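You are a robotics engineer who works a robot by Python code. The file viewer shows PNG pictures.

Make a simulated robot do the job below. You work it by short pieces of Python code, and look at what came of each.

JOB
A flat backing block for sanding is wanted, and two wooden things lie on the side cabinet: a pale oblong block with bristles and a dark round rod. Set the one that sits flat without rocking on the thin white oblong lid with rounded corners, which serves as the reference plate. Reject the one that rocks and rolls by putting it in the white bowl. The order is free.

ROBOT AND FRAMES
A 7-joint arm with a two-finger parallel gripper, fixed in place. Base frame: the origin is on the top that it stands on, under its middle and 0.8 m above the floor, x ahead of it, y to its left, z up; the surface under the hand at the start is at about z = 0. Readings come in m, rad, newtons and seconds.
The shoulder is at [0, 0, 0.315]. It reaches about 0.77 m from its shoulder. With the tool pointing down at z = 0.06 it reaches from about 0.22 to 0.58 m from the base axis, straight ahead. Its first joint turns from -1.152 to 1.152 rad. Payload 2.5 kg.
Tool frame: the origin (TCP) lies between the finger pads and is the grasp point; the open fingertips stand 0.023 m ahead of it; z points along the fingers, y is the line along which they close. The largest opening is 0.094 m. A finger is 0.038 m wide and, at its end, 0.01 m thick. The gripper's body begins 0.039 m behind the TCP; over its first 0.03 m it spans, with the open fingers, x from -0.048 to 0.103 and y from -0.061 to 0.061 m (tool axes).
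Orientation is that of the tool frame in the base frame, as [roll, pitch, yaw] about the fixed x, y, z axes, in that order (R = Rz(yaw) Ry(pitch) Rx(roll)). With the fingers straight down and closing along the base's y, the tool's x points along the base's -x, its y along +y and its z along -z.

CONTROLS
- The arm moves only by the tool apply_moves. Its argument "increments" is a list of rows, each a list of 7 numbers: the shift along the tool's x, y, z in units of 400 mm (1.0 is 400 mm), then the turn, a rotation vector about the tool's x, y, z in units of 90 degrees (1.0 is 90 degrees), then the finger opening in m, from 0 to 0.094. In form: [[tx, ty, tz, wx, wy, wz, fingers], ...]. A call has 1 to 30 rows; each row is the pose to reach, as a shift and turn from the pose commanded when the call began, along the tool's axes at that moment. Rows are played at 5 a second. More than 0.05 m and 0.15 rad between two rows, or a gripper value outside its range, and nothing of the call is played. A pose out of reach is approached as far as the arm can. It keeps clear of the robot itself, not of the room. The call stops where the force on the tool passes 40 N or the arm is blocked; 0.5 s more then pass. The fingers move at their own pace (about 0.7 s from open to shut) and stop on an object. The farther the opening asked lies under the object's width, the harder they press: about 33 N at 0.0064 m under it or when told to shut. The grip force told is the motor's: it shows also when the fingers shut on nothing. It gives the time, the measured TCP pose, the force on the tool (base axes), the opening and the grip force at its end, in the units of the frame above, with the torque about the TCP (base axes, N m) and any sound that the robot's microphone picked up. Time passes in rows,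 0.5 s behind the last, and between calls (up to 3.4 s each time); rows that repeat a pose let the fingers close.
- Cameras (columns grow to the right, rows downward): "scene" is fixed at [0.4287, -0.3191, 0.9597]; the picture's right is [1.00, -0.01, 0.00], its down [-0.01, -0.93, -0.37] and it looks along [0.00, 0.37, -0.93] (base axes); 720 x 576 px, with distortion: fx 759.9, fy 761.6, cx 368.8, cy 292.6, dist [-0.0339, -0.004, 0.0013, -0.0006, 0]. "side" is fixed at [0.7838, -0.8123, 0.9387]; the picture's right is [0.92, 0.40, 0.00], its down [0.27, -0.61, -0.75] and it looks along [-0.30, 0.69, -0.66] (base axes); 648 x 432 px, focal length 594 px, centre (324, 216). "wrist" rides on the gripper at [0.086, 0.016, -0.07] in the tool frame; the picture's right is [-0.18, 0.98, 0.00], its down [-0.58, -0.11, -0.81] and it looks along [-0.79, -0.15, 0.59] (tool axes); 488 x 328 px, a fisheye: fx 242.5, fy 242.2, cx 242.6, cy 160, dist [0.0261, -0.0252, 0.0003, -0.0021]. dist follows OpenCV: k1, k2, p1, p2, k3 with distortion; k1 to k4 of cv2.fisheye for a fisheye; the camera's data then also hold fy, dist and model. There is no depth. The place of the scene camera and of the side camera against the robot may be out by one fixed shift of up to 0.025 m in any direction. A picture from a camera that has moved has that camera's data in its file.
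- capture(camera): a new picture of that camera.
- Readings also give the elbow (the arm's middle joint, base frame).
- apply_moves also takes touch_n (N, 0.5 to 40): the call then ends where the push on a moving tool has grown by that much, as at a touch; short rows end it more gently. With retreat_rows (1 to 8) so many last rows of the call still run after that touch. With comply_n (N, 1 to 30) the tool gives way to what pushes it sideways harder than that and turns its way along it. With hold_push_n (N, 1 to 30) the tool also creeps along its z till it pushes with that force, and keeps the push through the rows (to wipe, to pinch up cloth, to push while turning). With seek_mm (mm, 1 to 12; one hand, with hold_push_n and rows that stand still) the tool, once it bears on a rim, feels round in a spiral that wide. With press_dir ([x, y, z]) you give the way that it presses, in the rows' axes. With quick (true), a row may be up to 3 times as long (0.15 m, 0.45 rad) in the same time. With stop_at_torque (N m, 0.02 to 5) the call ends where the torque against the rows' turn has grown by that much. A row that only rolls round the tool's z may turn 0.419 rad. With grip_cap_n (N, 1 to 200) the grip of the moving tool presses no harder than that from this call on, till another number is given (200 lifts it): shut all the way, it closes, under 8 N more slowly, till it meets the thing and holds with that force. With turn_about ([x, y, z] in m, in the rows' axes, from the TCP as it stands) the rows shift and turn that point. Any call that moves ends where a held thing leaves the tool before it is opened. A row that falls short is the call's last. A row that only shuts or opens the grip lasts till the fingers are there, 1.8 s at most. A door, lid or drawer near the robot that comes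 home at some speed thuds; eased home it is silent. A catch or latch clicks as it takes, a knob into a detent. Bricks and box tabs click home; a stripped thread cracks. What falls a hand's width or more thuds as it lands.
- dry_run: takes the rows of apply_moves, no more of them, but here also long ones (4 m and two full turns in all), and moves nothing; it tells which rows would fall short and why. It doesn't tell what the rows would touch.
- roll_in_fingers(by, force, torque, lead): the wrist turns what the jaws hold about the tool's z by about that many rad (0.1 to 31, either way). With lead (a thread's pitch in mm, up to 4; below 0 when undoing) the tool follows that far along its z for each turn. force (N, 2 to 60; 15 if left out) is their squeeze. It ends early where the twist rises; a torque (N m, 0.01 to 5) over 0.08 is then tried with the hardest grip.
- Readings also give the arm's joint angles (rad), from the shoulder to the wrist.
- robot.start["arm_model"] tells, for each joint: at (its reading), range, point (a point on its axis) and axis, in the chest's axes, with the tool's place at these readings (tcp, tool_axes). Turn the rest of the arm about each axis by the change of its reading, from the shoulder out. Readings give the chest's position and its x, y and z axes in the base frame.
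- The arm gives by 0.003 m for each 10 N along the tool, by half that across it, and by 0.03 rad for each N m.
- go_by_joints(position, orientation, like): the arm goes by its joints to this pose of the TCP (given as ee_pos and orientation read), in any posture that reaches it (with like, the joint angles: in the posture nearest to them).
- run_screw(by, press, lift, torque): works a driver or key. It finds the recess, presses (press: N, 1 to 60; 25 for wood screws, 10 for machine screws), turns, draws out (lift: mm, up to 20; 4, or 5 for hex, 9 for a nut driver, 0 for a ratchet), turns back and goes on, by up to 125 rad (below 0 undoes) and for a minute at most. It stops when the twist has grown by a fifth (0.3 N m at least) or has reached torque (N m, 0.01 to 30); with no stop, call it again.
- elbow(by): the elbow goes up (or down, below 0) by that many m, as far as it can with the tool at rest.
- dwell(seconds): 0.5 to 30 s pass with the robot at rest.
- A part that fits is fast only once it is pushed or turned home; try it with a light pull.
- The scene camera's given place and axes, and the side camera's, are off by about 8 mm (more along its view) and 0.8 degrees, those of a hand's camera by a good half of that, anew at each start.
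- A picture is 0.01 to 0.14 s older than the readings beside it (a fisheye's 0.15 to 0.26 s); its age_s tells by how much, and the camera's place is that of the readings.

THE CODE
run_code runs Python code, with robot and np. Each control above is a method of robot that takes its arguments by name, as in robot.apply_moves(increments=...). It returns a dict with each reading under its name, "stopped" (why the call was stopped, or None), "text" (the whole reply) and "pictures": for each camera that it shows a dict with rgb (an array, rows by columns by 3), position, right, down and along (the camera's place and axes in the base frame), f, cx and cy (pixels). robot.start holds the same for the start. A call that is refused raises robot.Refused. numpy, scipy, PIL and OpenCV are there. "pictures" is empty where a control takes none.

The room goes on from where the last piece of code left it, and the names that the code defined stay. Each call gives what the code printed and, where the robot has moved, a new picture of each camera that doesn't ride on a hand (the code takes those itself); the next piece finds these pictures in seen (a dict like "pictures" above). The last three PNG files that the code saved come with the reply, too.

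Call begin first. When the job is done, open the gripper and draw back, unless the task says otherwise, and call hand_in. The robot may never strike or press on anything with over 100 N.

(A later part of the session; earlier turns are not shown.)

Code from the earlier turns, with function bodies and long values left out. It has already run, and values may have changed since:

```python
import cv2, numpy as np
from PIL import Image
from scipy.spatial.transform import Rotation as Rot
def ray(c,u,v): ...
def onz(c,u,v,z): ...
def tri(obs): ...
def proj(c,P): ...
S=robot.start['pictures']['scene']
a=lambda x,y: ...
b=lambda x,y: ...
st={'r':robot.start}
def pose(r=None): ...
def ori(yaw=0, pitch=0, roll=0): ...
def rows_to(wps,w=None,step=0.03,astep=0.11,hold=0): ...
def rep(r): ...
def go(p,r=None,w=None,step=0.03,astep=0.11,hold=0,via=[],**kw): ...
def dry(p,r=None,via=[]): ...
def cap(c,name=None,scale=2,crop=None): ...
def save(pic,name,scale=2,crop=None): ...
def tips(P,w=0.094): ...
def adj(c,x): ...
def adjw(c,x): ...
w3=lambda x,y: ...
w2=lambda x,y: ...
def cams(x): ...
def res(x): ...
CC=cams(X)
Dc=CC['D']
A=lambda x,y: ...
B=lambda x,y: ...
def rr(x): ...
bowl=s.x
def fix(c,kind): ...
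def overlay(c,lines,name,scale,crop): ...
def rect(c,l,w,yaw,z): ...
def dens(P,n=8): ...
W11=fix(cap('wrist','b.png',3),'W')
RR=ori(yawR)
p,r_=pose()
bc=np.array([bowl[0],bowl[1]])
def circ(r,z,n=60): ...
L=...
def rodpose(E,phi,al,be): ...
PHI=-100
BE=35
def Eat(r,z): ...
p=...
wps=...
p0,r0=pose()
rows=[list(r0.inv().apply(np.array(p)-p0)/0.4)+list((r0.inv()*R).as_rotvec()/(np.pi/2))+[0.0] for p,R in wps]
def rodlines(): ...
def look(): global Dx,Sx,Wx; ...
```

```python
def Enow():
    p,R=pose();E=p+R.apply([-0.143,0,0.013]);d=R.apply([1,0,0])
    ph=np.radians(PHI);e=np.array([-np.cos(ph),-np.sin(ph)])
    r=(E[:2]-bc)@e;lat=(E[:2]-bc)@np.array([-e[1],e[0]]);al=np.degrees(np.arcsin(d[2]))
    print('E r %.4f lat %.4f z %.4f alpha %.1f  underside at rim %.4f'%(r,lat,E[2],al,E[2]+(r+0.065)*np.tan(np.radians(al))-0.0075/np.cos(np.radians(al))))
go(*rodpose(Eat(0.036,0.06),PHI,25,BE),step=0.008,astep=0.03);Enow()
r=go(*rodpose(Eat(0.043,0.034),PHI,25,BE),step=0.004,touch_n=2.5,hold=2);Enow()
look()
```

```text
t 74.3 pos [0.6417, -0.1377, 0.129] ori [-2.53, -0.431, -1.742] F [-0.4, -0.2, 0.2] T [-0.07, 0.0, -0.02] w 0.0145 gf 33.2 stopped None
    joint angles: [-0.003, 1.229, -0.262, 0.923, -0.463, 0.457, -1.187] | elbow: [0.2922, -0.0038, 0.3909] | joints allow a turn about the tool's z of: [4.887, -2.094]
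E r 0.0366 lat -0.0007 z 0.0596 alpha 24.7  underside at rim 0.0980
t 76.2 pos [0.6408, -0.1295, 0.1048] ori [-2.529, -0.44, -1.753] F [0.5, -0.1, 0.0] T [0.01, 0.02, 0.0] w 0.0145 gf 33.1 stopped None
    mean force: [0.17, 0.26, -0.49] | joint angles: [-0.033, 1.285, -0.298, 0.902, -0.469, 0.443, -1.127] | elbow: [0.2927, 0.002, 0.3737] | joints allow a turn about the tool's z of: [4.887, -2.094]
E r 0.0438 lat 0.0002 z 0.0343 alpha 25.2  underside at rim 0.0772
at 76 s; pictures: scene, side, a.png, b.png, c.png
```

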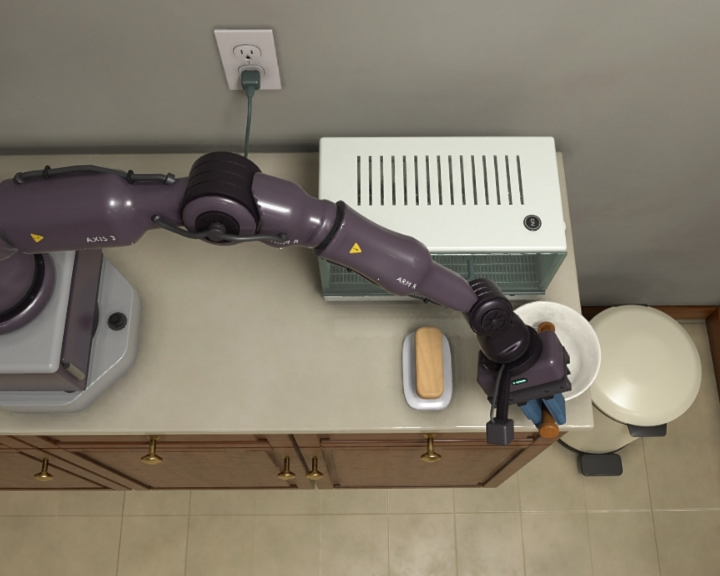

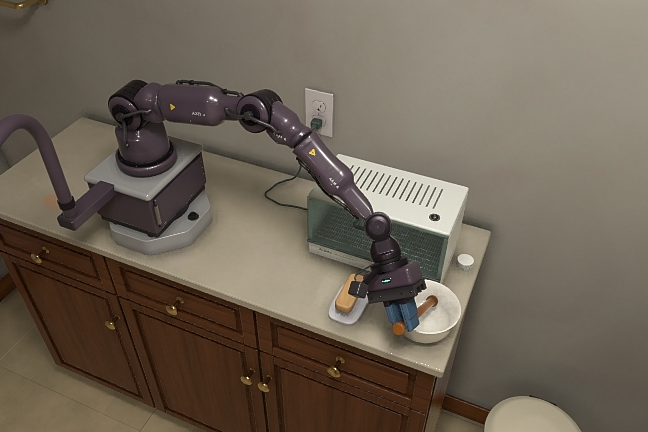

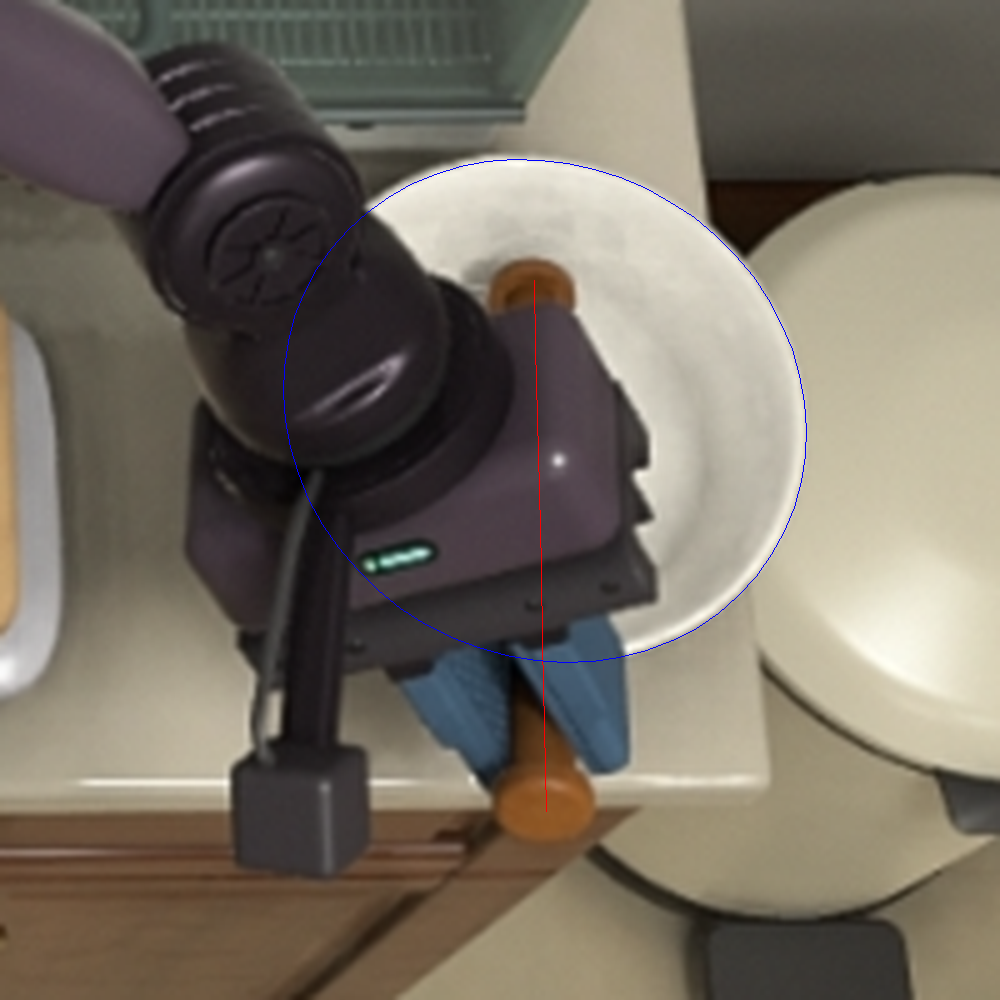

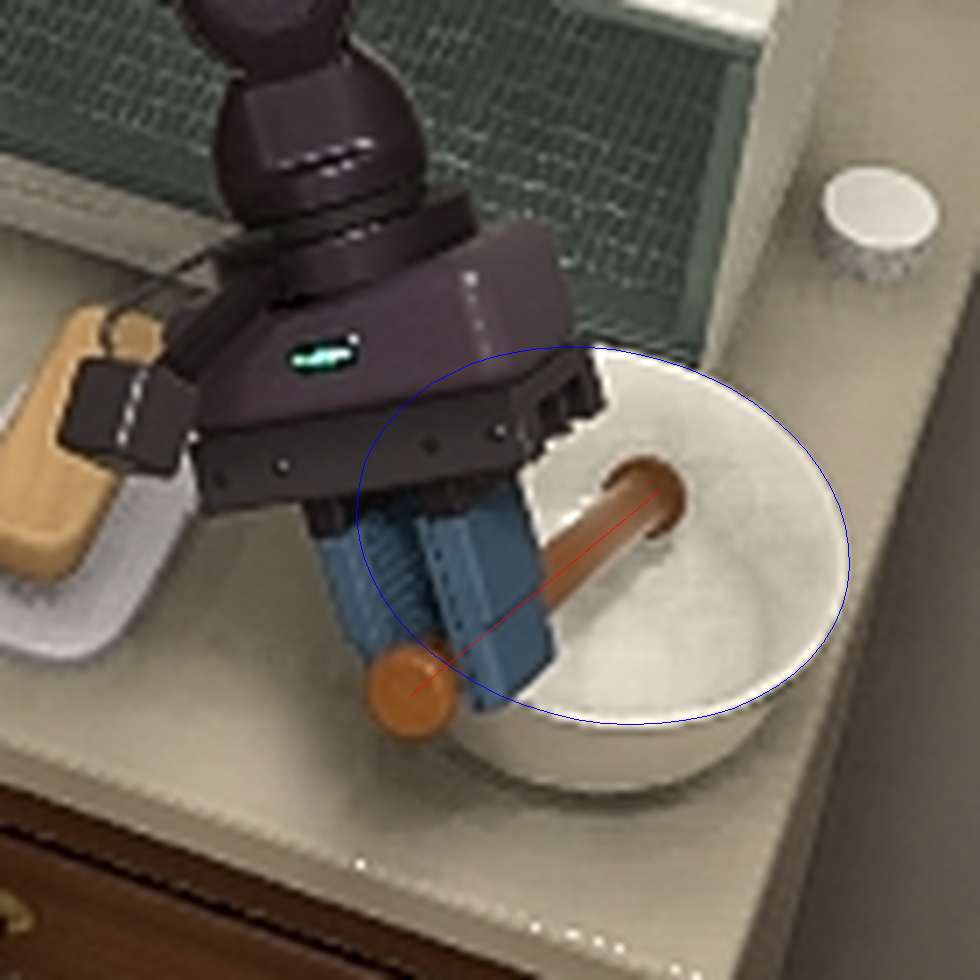

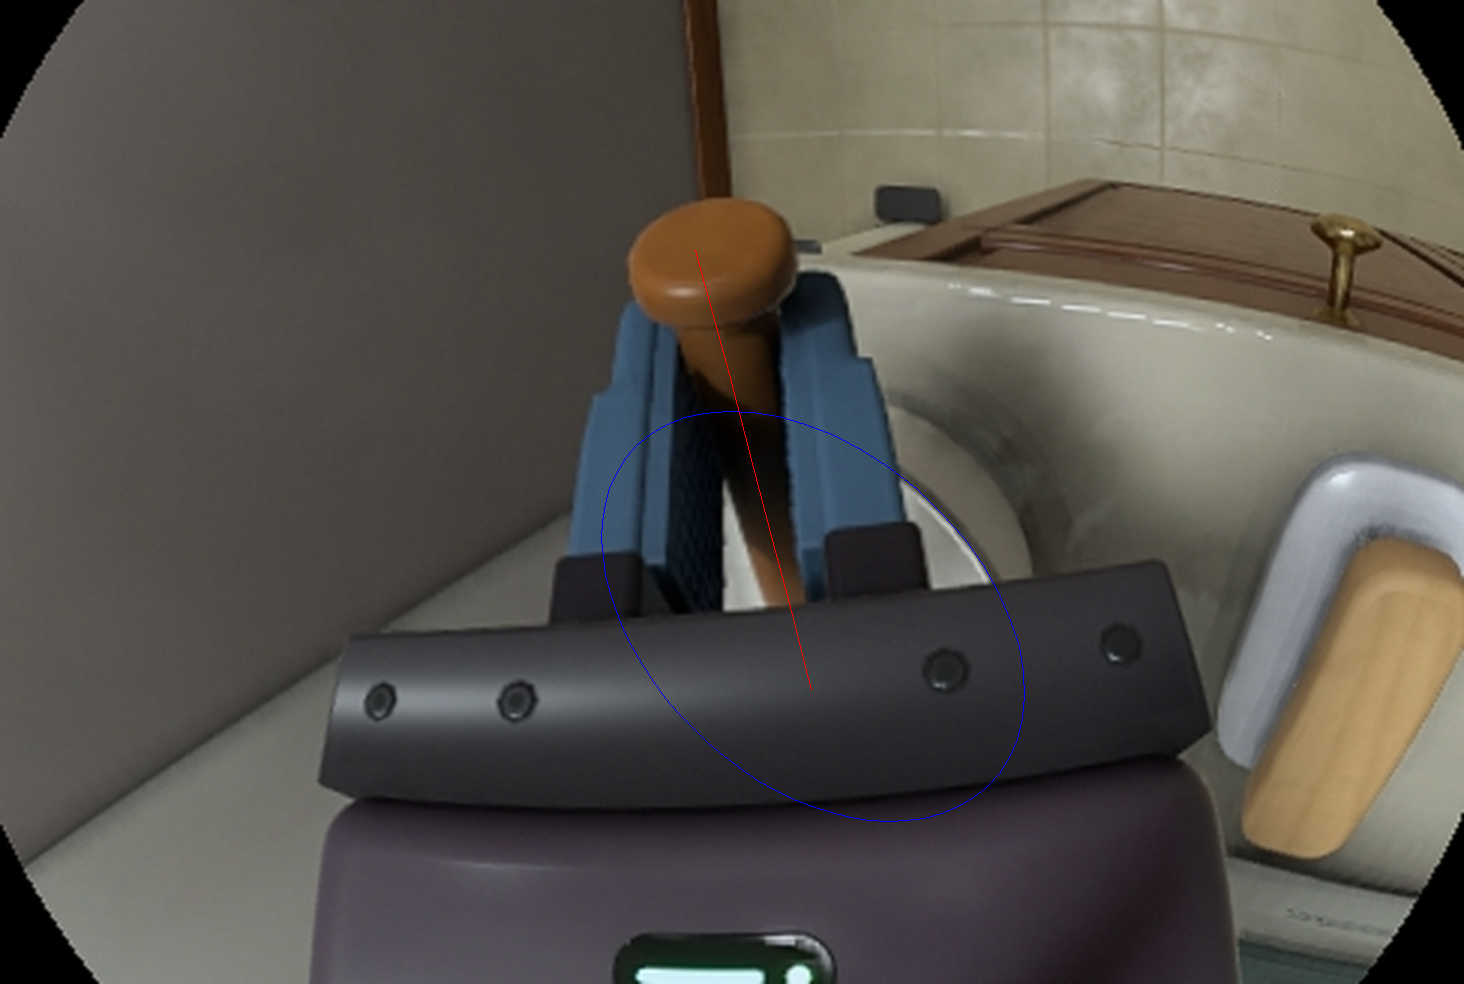

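```python
r=go(*rodpose(Eat(0.044,0.014),PHI,24.5,BE),step=0.001,touch_n=1.8);Enow()
r=robot.dwell(seconds=1.0);rep(r);st['r']=r;Enow()
look()
```

```text
t 80.0 pos [0.6416, -0.1309, 0.0915] ori [-2.53, -0.432, -1.742] F [-1.0, 0.3, 0.3] T [0.04, -0.02, 0.0] w 0.0145 gf 33.1 stopped stopped in row 16: the force on the tool changed by as much as was asked; the commanded pose now lies on the row's line, as far along as the tool got
    joint angles: [-0.021, 1.321, -0.288, 0.876, -0.468, 0.428, -1.131] | elbow: [0.2964, -0.0001, 0.3646] | joints allow a turn about the tool's z of: [4.887, -2.094] | stopped in row 16: the force on the tool changed by as much as was asked; the commanded pose now lies on the row's line, as far along as the tool got
E r 0.0432 lat 0.0005 z 0.0220 alpha 24.8  underside at rim 0.0636
t 81.0 pos [0.6416, -0.1312, 0.0916] ori [-2.53, -0.432, -1.742] F [0.4, -0.2, -0.2] T [-0.03, 0.01, 0.01] w 0.0146 gf 33.0 stopped None
    mean force: [-0.21, 0.65, -0.03] | joint angles: [-0.021, 1.321, -0.288, 0.876, -0.468, 0.428, -1.131] | elbow: [0.2964, -0.0001, 0.3646]
E r 0.0429 lat 0.0005 z 0.0221 alpha 24.8  underside at rim 0.0635
at 81 s; pictures: scene, side, a.png, b.png, c.png
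```

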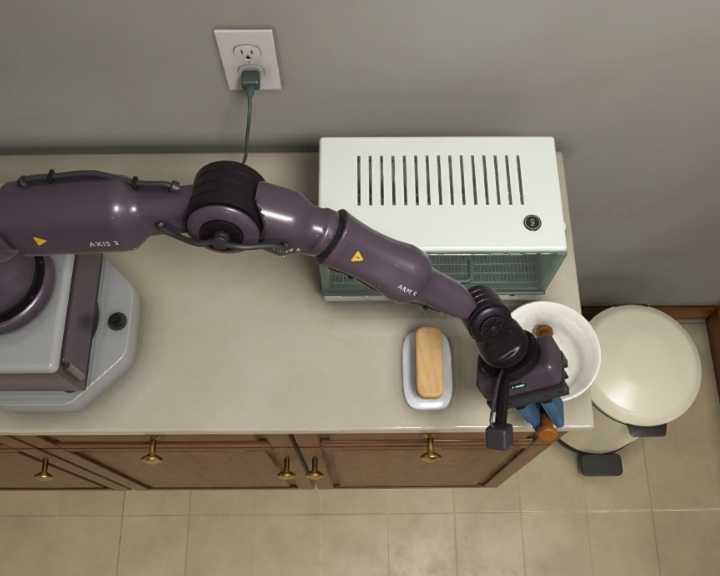

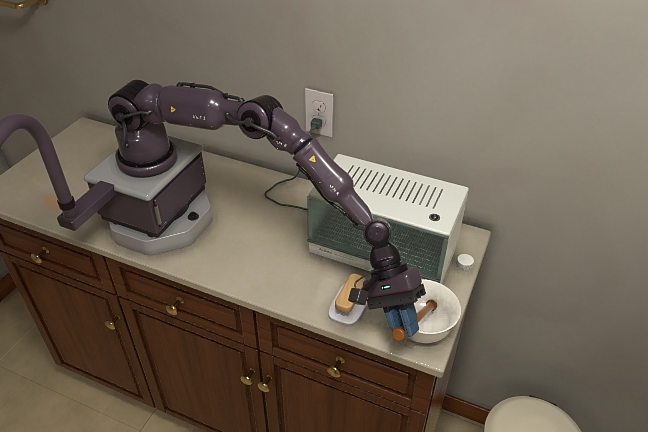

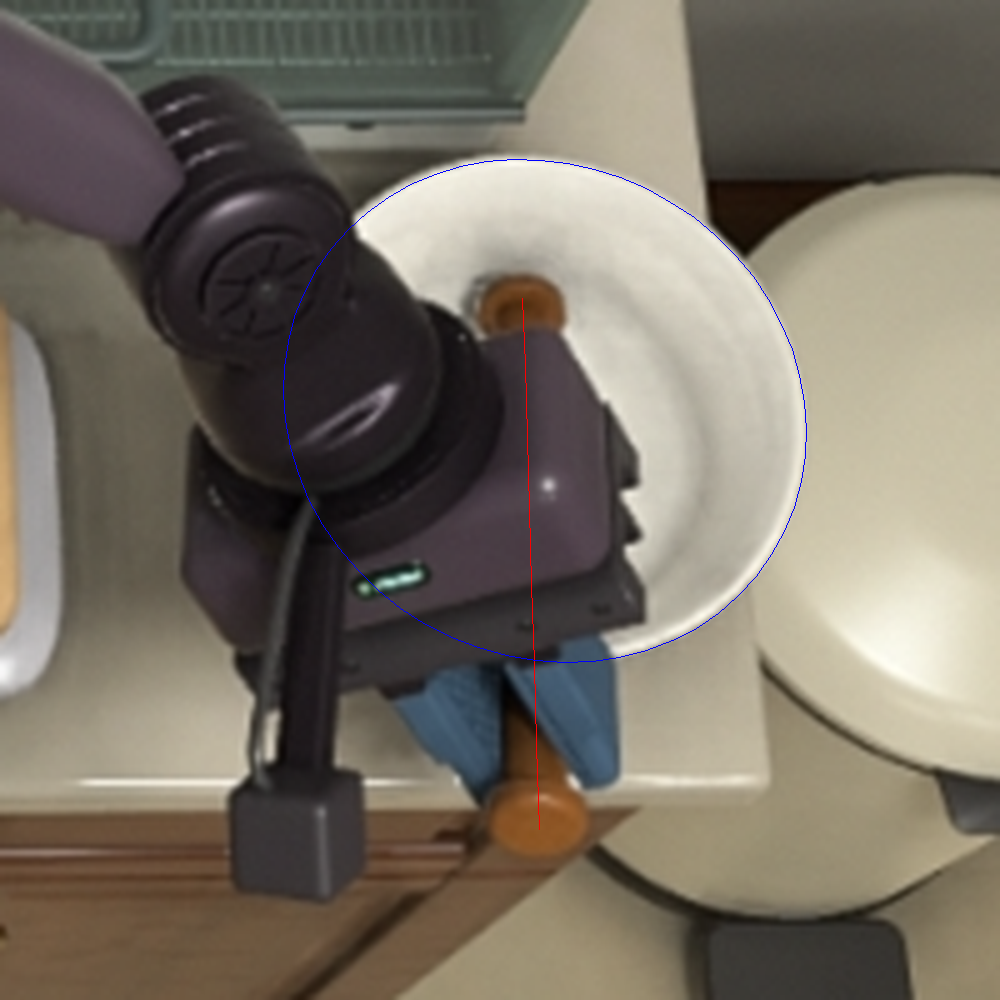

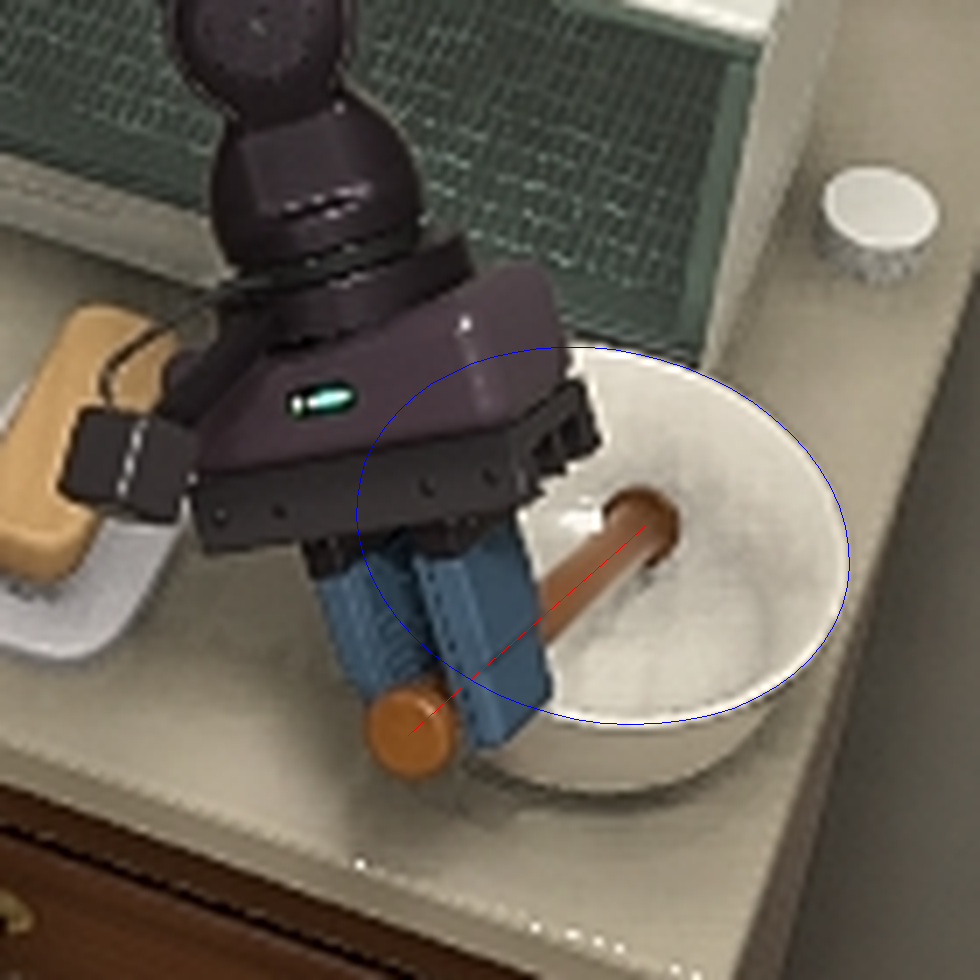

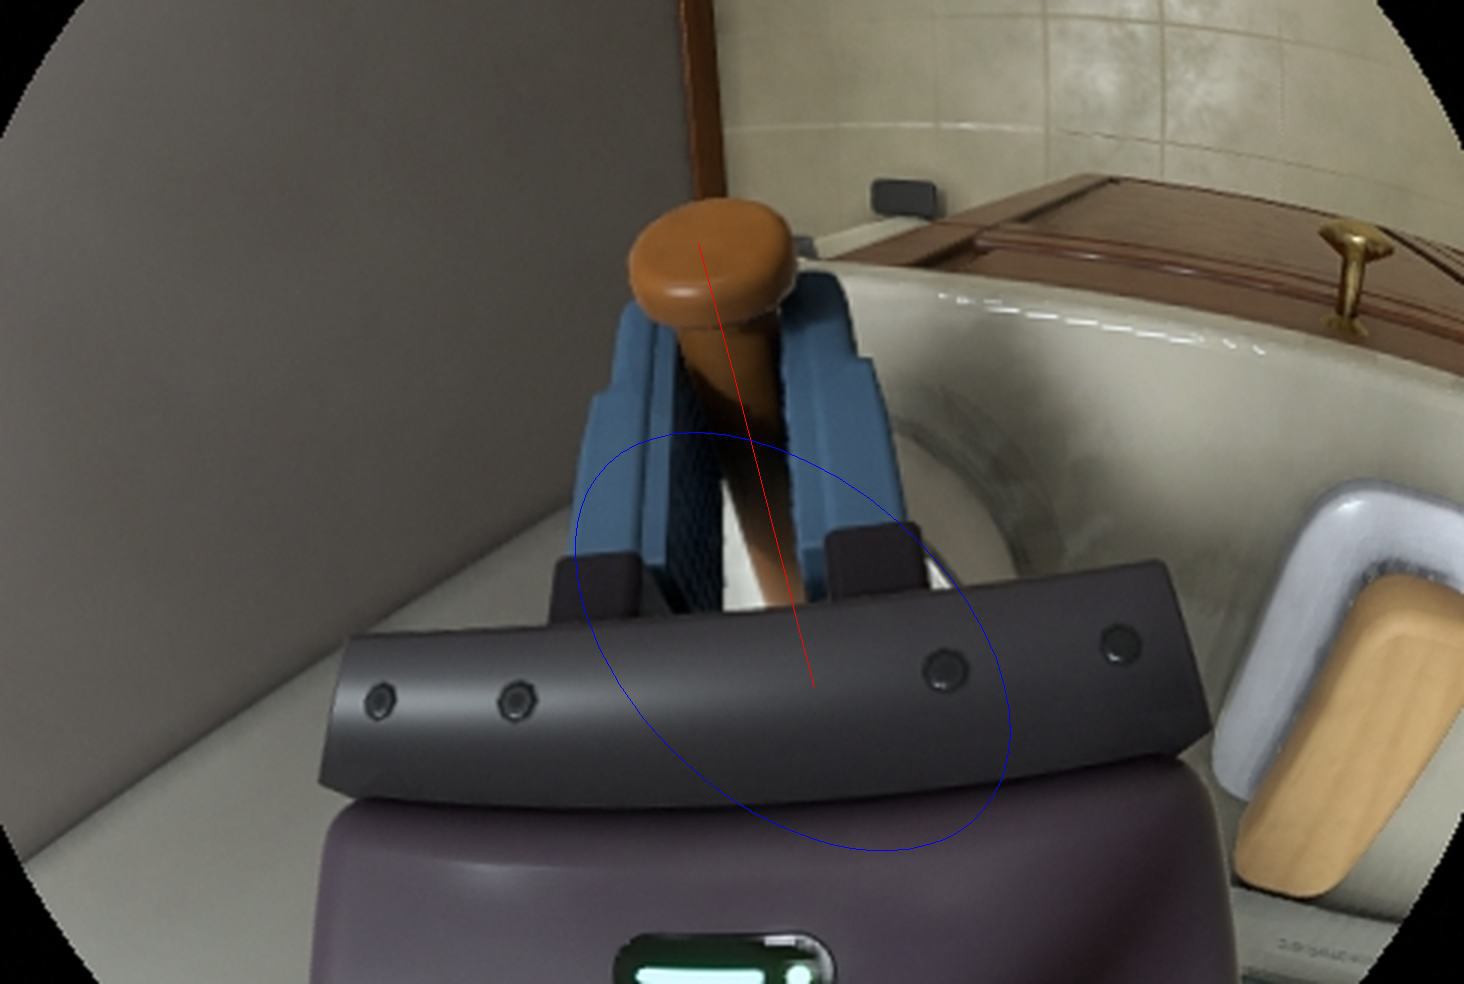

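```python
p,r_=pose()
go(p,r_,w=0.019,hold=4)
p,r_=pose()
go(p,r_,w=0.034,hold=5)
look()
```

```text
t 82.2 pos [0.6416, -0.1311, 0.0916] ori [-2.53, -0.432, -1.742] F [1.1, 0.1, -0.6] T [-0.04, 0.01, -0.01] w 0.0185 gf 0.1 stopped None
    mean force: [-0.02, 0.07, 0.04] | joint angles: [-0.021, 1.321, -0.288, 0.876, -0.468, 0.428, -1.131] | elbow: [0.2964, -0.0001, 0.3646] | joints allow a turn about the tool's z of: [4.887, -2.094]
t 83.8 pos [0.6416, -0.1311, 0.0916] ori [-2.53, -0.432, -1.742] F [0.3, -0.4, -0.6] T [-0.02, -0.04, 0.0] w 0.0338 gf 0.1 stopped None
    mean force: [-0.17, 0.0, 0.07] | joint angles: [-0.021, 1.321, -0.288, 0.876, -0.468, 0.428, -1.131] | elbow: [0.2964, -0.0001, 0.3646] | joints allow a turn about the tool's z of: [4.887, -2.094]
at 84 s; pictures: scene, side, a.png, b.png, c.png
```

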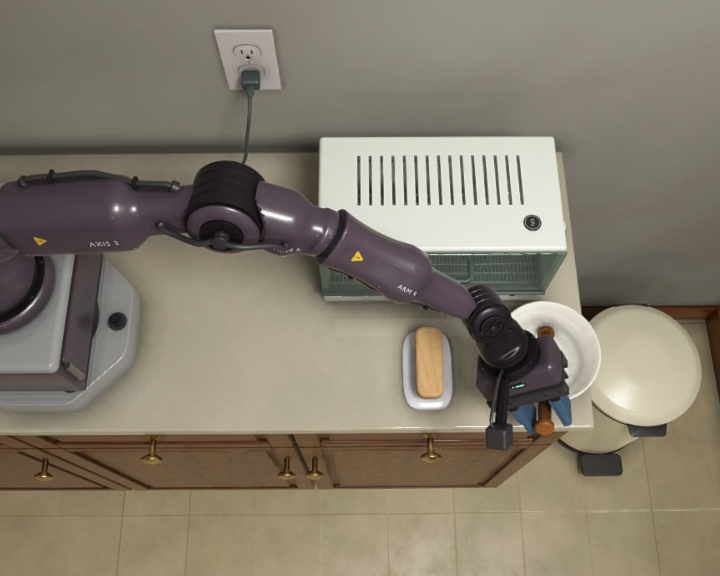

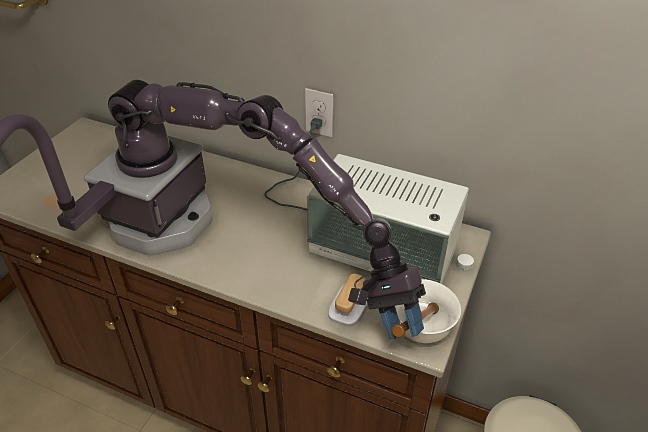

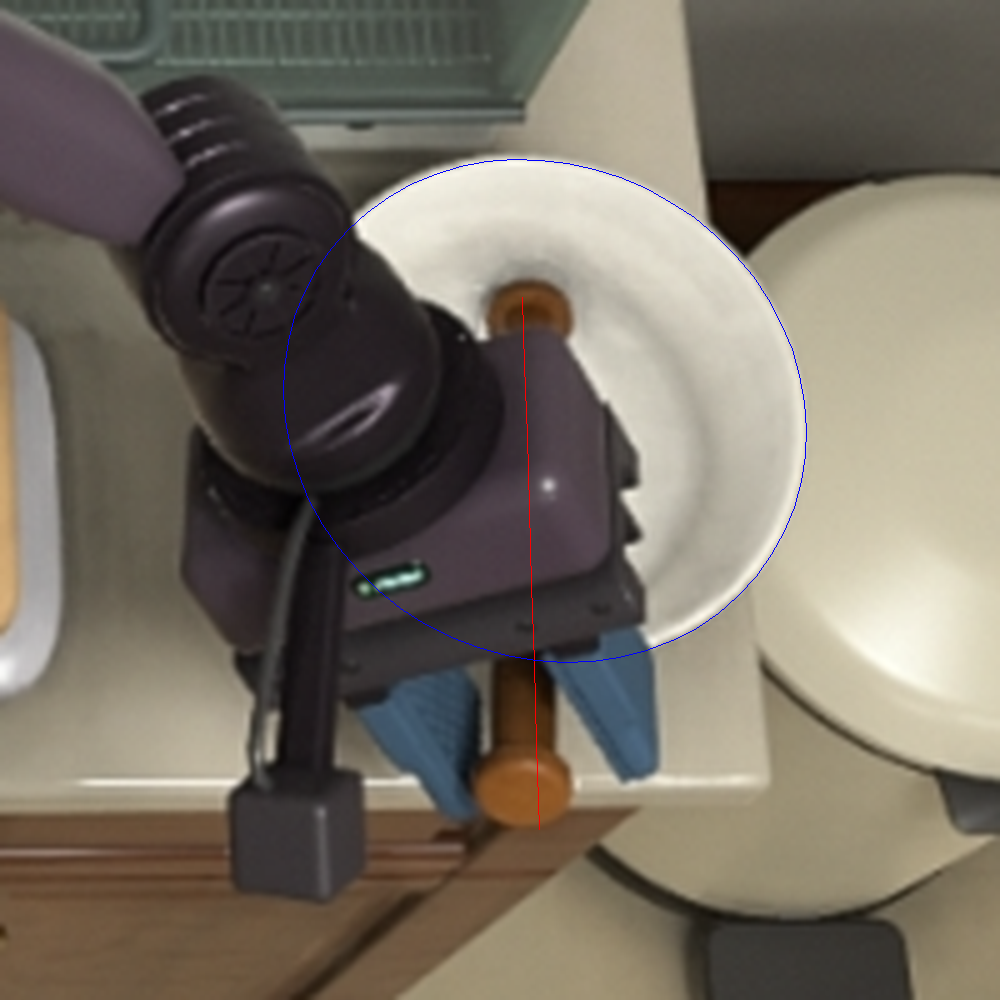

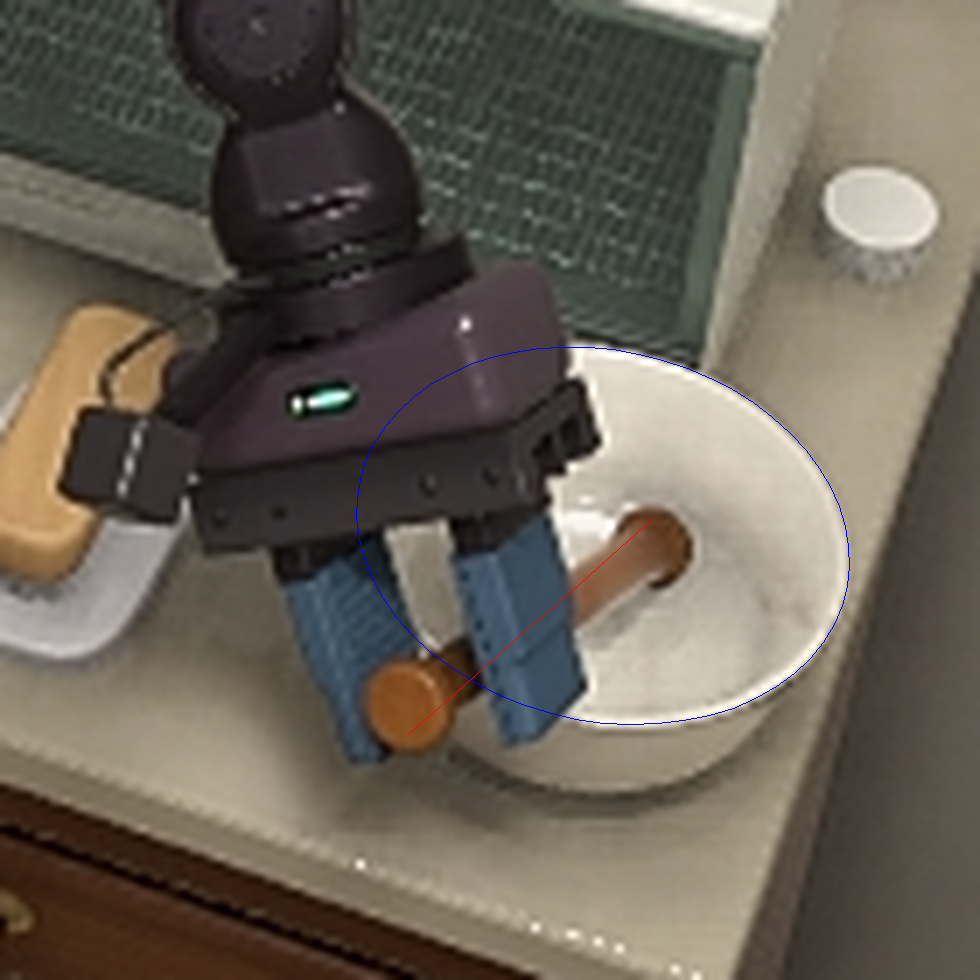

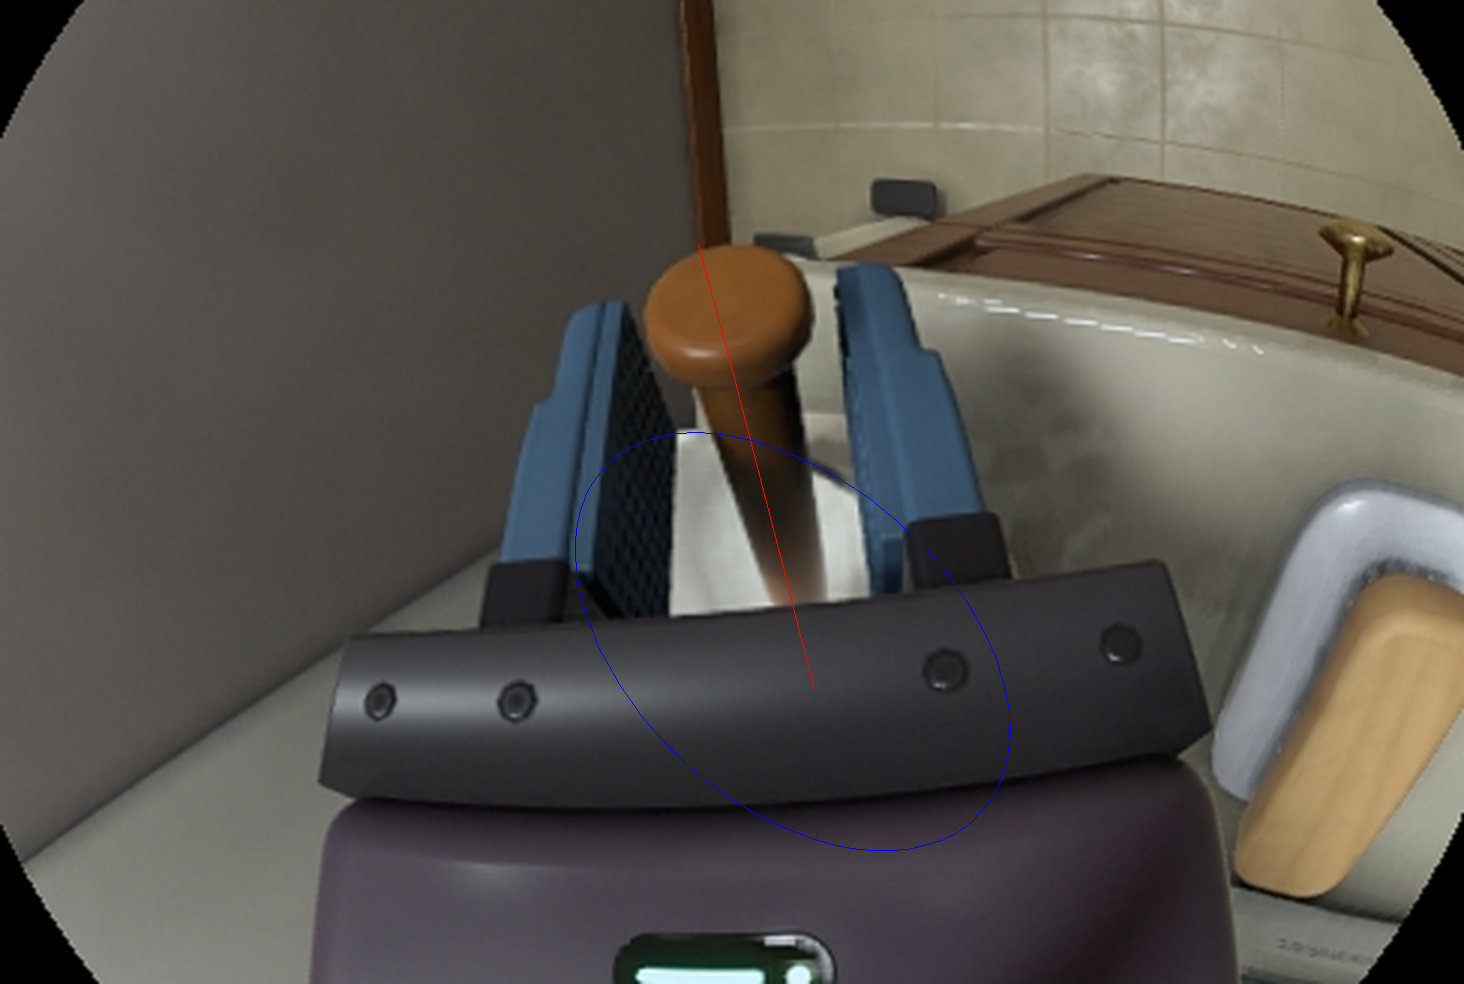

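```python
p,r_=pose()
go(p+r_.apply([0.002,0,-0.04])+[0,0,0.002],r_,step=0.004,touch_n=3)
p,r_=pose()
go(p+[-0.02,-0.03,0.06],r_,step=0.012,hold=2)
Wx=fix(cap('wrist','c.png',3),'W')
go([0.50,-0.13,0.22],ori(80,0,-10),step=0.02)
go([0.36,-0.08,0.28],ori(20,0,0),w=0.094,hold=1)
Sa=fix(cap('scene'),'S');Da=fix(cap('side'),'D')
save(Sa,'a.png',5,(380,280,630,460));save(Da,'b.png',8,(315,250,480,360))
```

```text
t 86.4 pos [0.6204, -0.1156, 0.1257] ori [-2.53, -0.432, -1.742] F [0.7, 0.7, -0.2] T [0.02, 0.04, -0.01] w 0.0338 gf 0.0 stopped None
    joint angles: [-0.096, 1.164, -0.333, 1.101, -0.483, 0.377, -1.084] | elbow: [0.2842, 0.0188, 0.4079] | joints allow a turn about the tool's z of: [5.061, -2.269]
t 88.1 pos [0.6012, -0.1456, 0.1854] ori [-2.53, -0.432, -1.742] F [0.1, 1.0, -0.1] T [-0.02, 0.02, -0.03] w 0.0338 gf 0.0 stopped None
    mean force: [-0.03, -0.18, -0.28] | joint angles: [-0.024, 0.976, -0.284, 1.239, -0.499, 0.382, -1.19] | elbow: [0.2636, -0.0016, 0.4607] | joints allow a turn about the tool's z of: [5.236, -2.094]
t 89.9 pos [0.5007, -0.1311, 0.2194] ori [-2.972, 0.004, -1.747] F [1.0, 0.4, 0.5] T [0.01, -0.02, 0.0] w 0.0338 gf 0.1 stopped None
    joint angles: [0.377, 0.733, 0.178, 1.393, -0.134, 0.859, -1.569] | elbow: [0.2076, -0.0744, 0.5195] | joints allow a turn about the tool's z of: [5.236, -1.92]
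t 92.3 pos [0.3573, -0.0784, 0.2786] ori [-3.14, 0.003, -2.79] F [-0.1, 0.0, -0.7] T [0.01, 0.02, 0.01] w 0.0935 gf 0.1 stopped None
    joint angles: [0.19, 0.262, -0.028, 1.913, 0.009, 0.965, -0.574] | elbow: [0.1038, -0.02, 0.5977] | joints allow a turn about the tool's z of: [4.538, -2.618]
at 92 s; pictures: scene, side, c.png, a.png, b.png
```

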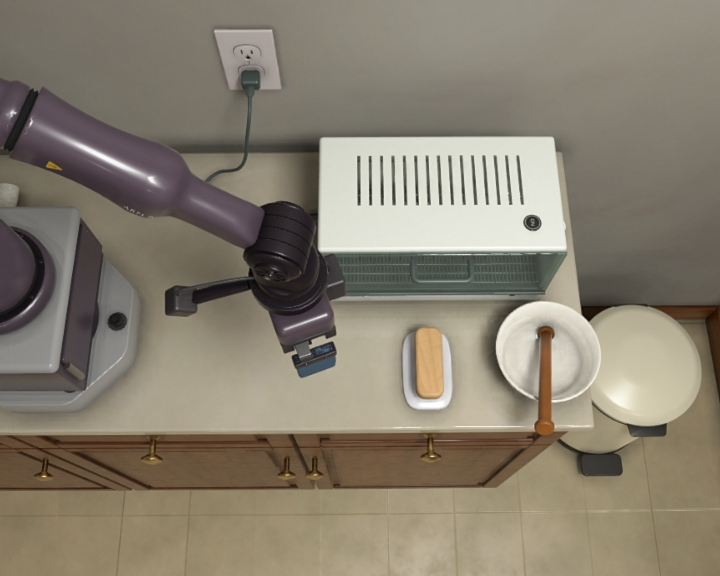

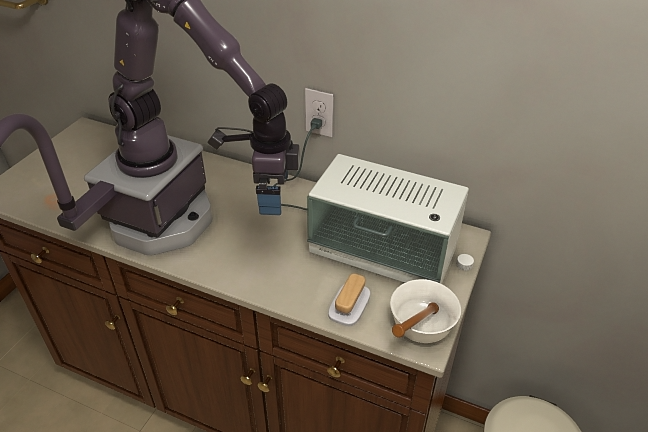

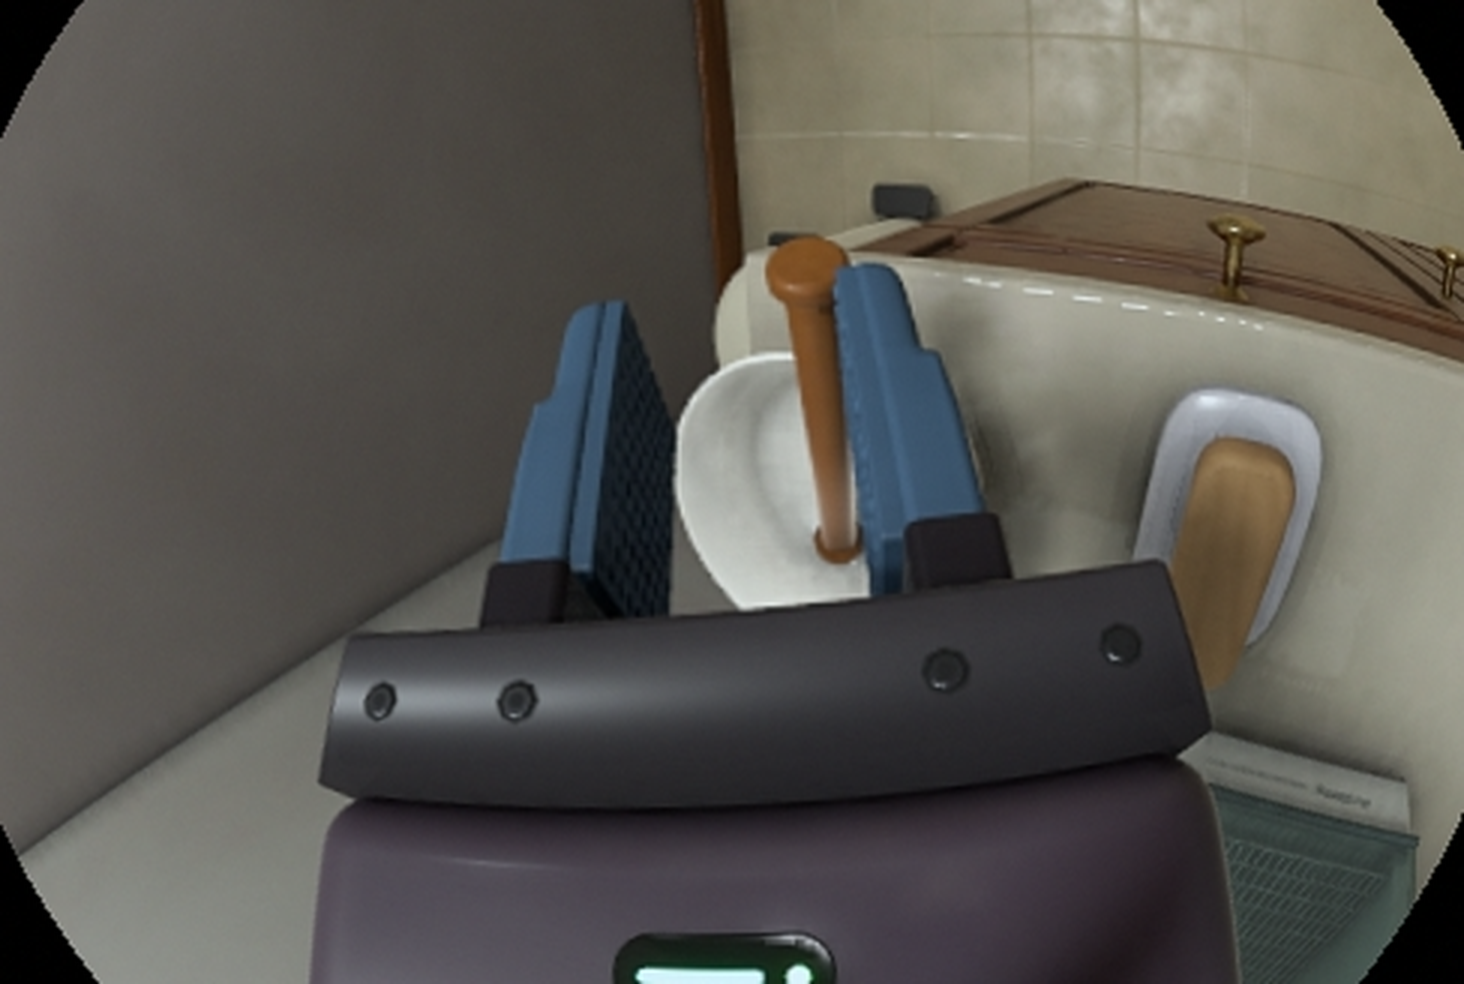

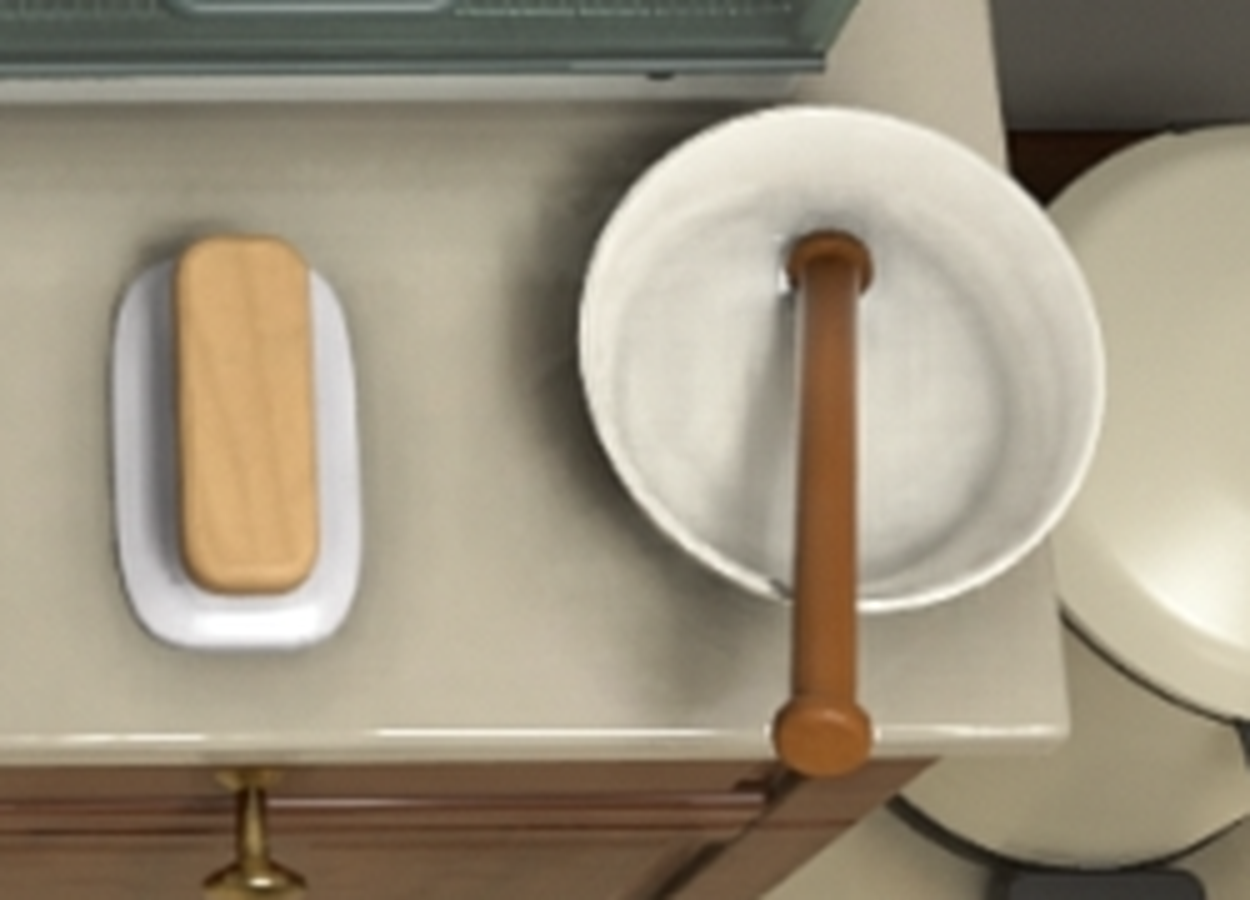

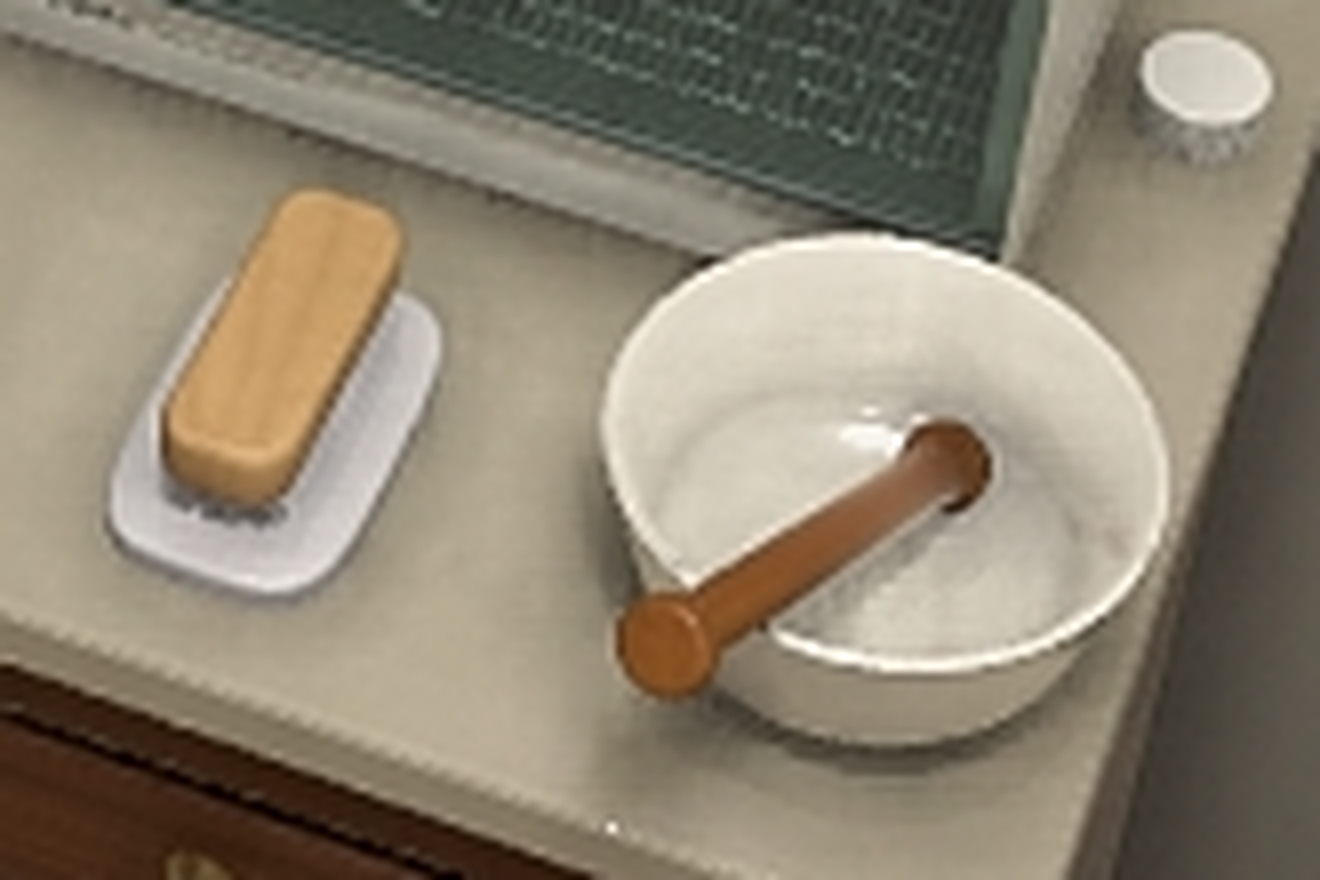

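```python
r=robot.dwell(seconds=8);rep(r);st['r']=r
Sb=fix(cap('scene'),'S');Db=fix(cap('side'),'D')
def knobs(c):
    im=c['rgb'][315:440,525:565].astype(int);m=(im[...,0]-im[...,2]>55)&(im[...,1]<130)
    ys,xs=np.nonzero(m[:110]);return xs.mean(),ys.mean(),ys.min()
print(knobs(Sa),knobs(Sb))
a5=lambda x,y:(380+(x+.5)/5-.5,280+(y+.5)/5-.5);b8=lambda x,y:(315+(x+.5)/8-.5,250+(y+.5)/8-.5)
lo=tri([(Sa,*a5(830,263)),(Da,*b8(948,466))])[0];hi=tri([(Sa,*a5(823,736)),(Da,*b8(667,645))])[0]
m=(lo+hi)/2;print('rod',lo,hi,'middle',m,'radius from bowl centre',np.linalg.norm(m[:2]-bc))
print('brush',tri([(Sa,*a5(247,407)),(Da,*b8(285,325))])[0])
d=np.abs(Sb['rgb'].astype(int)-S['rgb'].astype(int)).max(2)
Image.fromarray(np.clip(d*3,0,255).astype(np.uint8)).resize((1080,864)).save('a.png')
```

```text
t 100.3 pos [0.3575, -0.0785, 0.2785] ori [-3.141, 0.001, -2.787] F [0.6, 0.8, 0.3] T [-0.02, -0.02, 0.01] w 0.0935 gf 0.0 stopped None
    mean force: [-0.02, 0.0, 0.0] | joint angles: [0.19, 0.262, -0.028, 1.911, 0.009, 0.967, -0.576] | elbow: [0.1038, -0.02, 0.5977]
(np.float64(20.398994974874373), np.float64(64.87839195979899), np.int64(13)) (np.float64(20.394974874371858), np.float64(64.91457286432161), np.int64(13))
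rod [ 0.6736 -0.0109  0.014 ] [ 0.6401 -0.1569  0.0951] middle [ 0.6569 -0.0839  0.0545] radius from bowl centre 0.033319186659901384
brush [ 0.5103 -0.0578  0.0405]
at 100 s; pictures: scene, side, a.png
```

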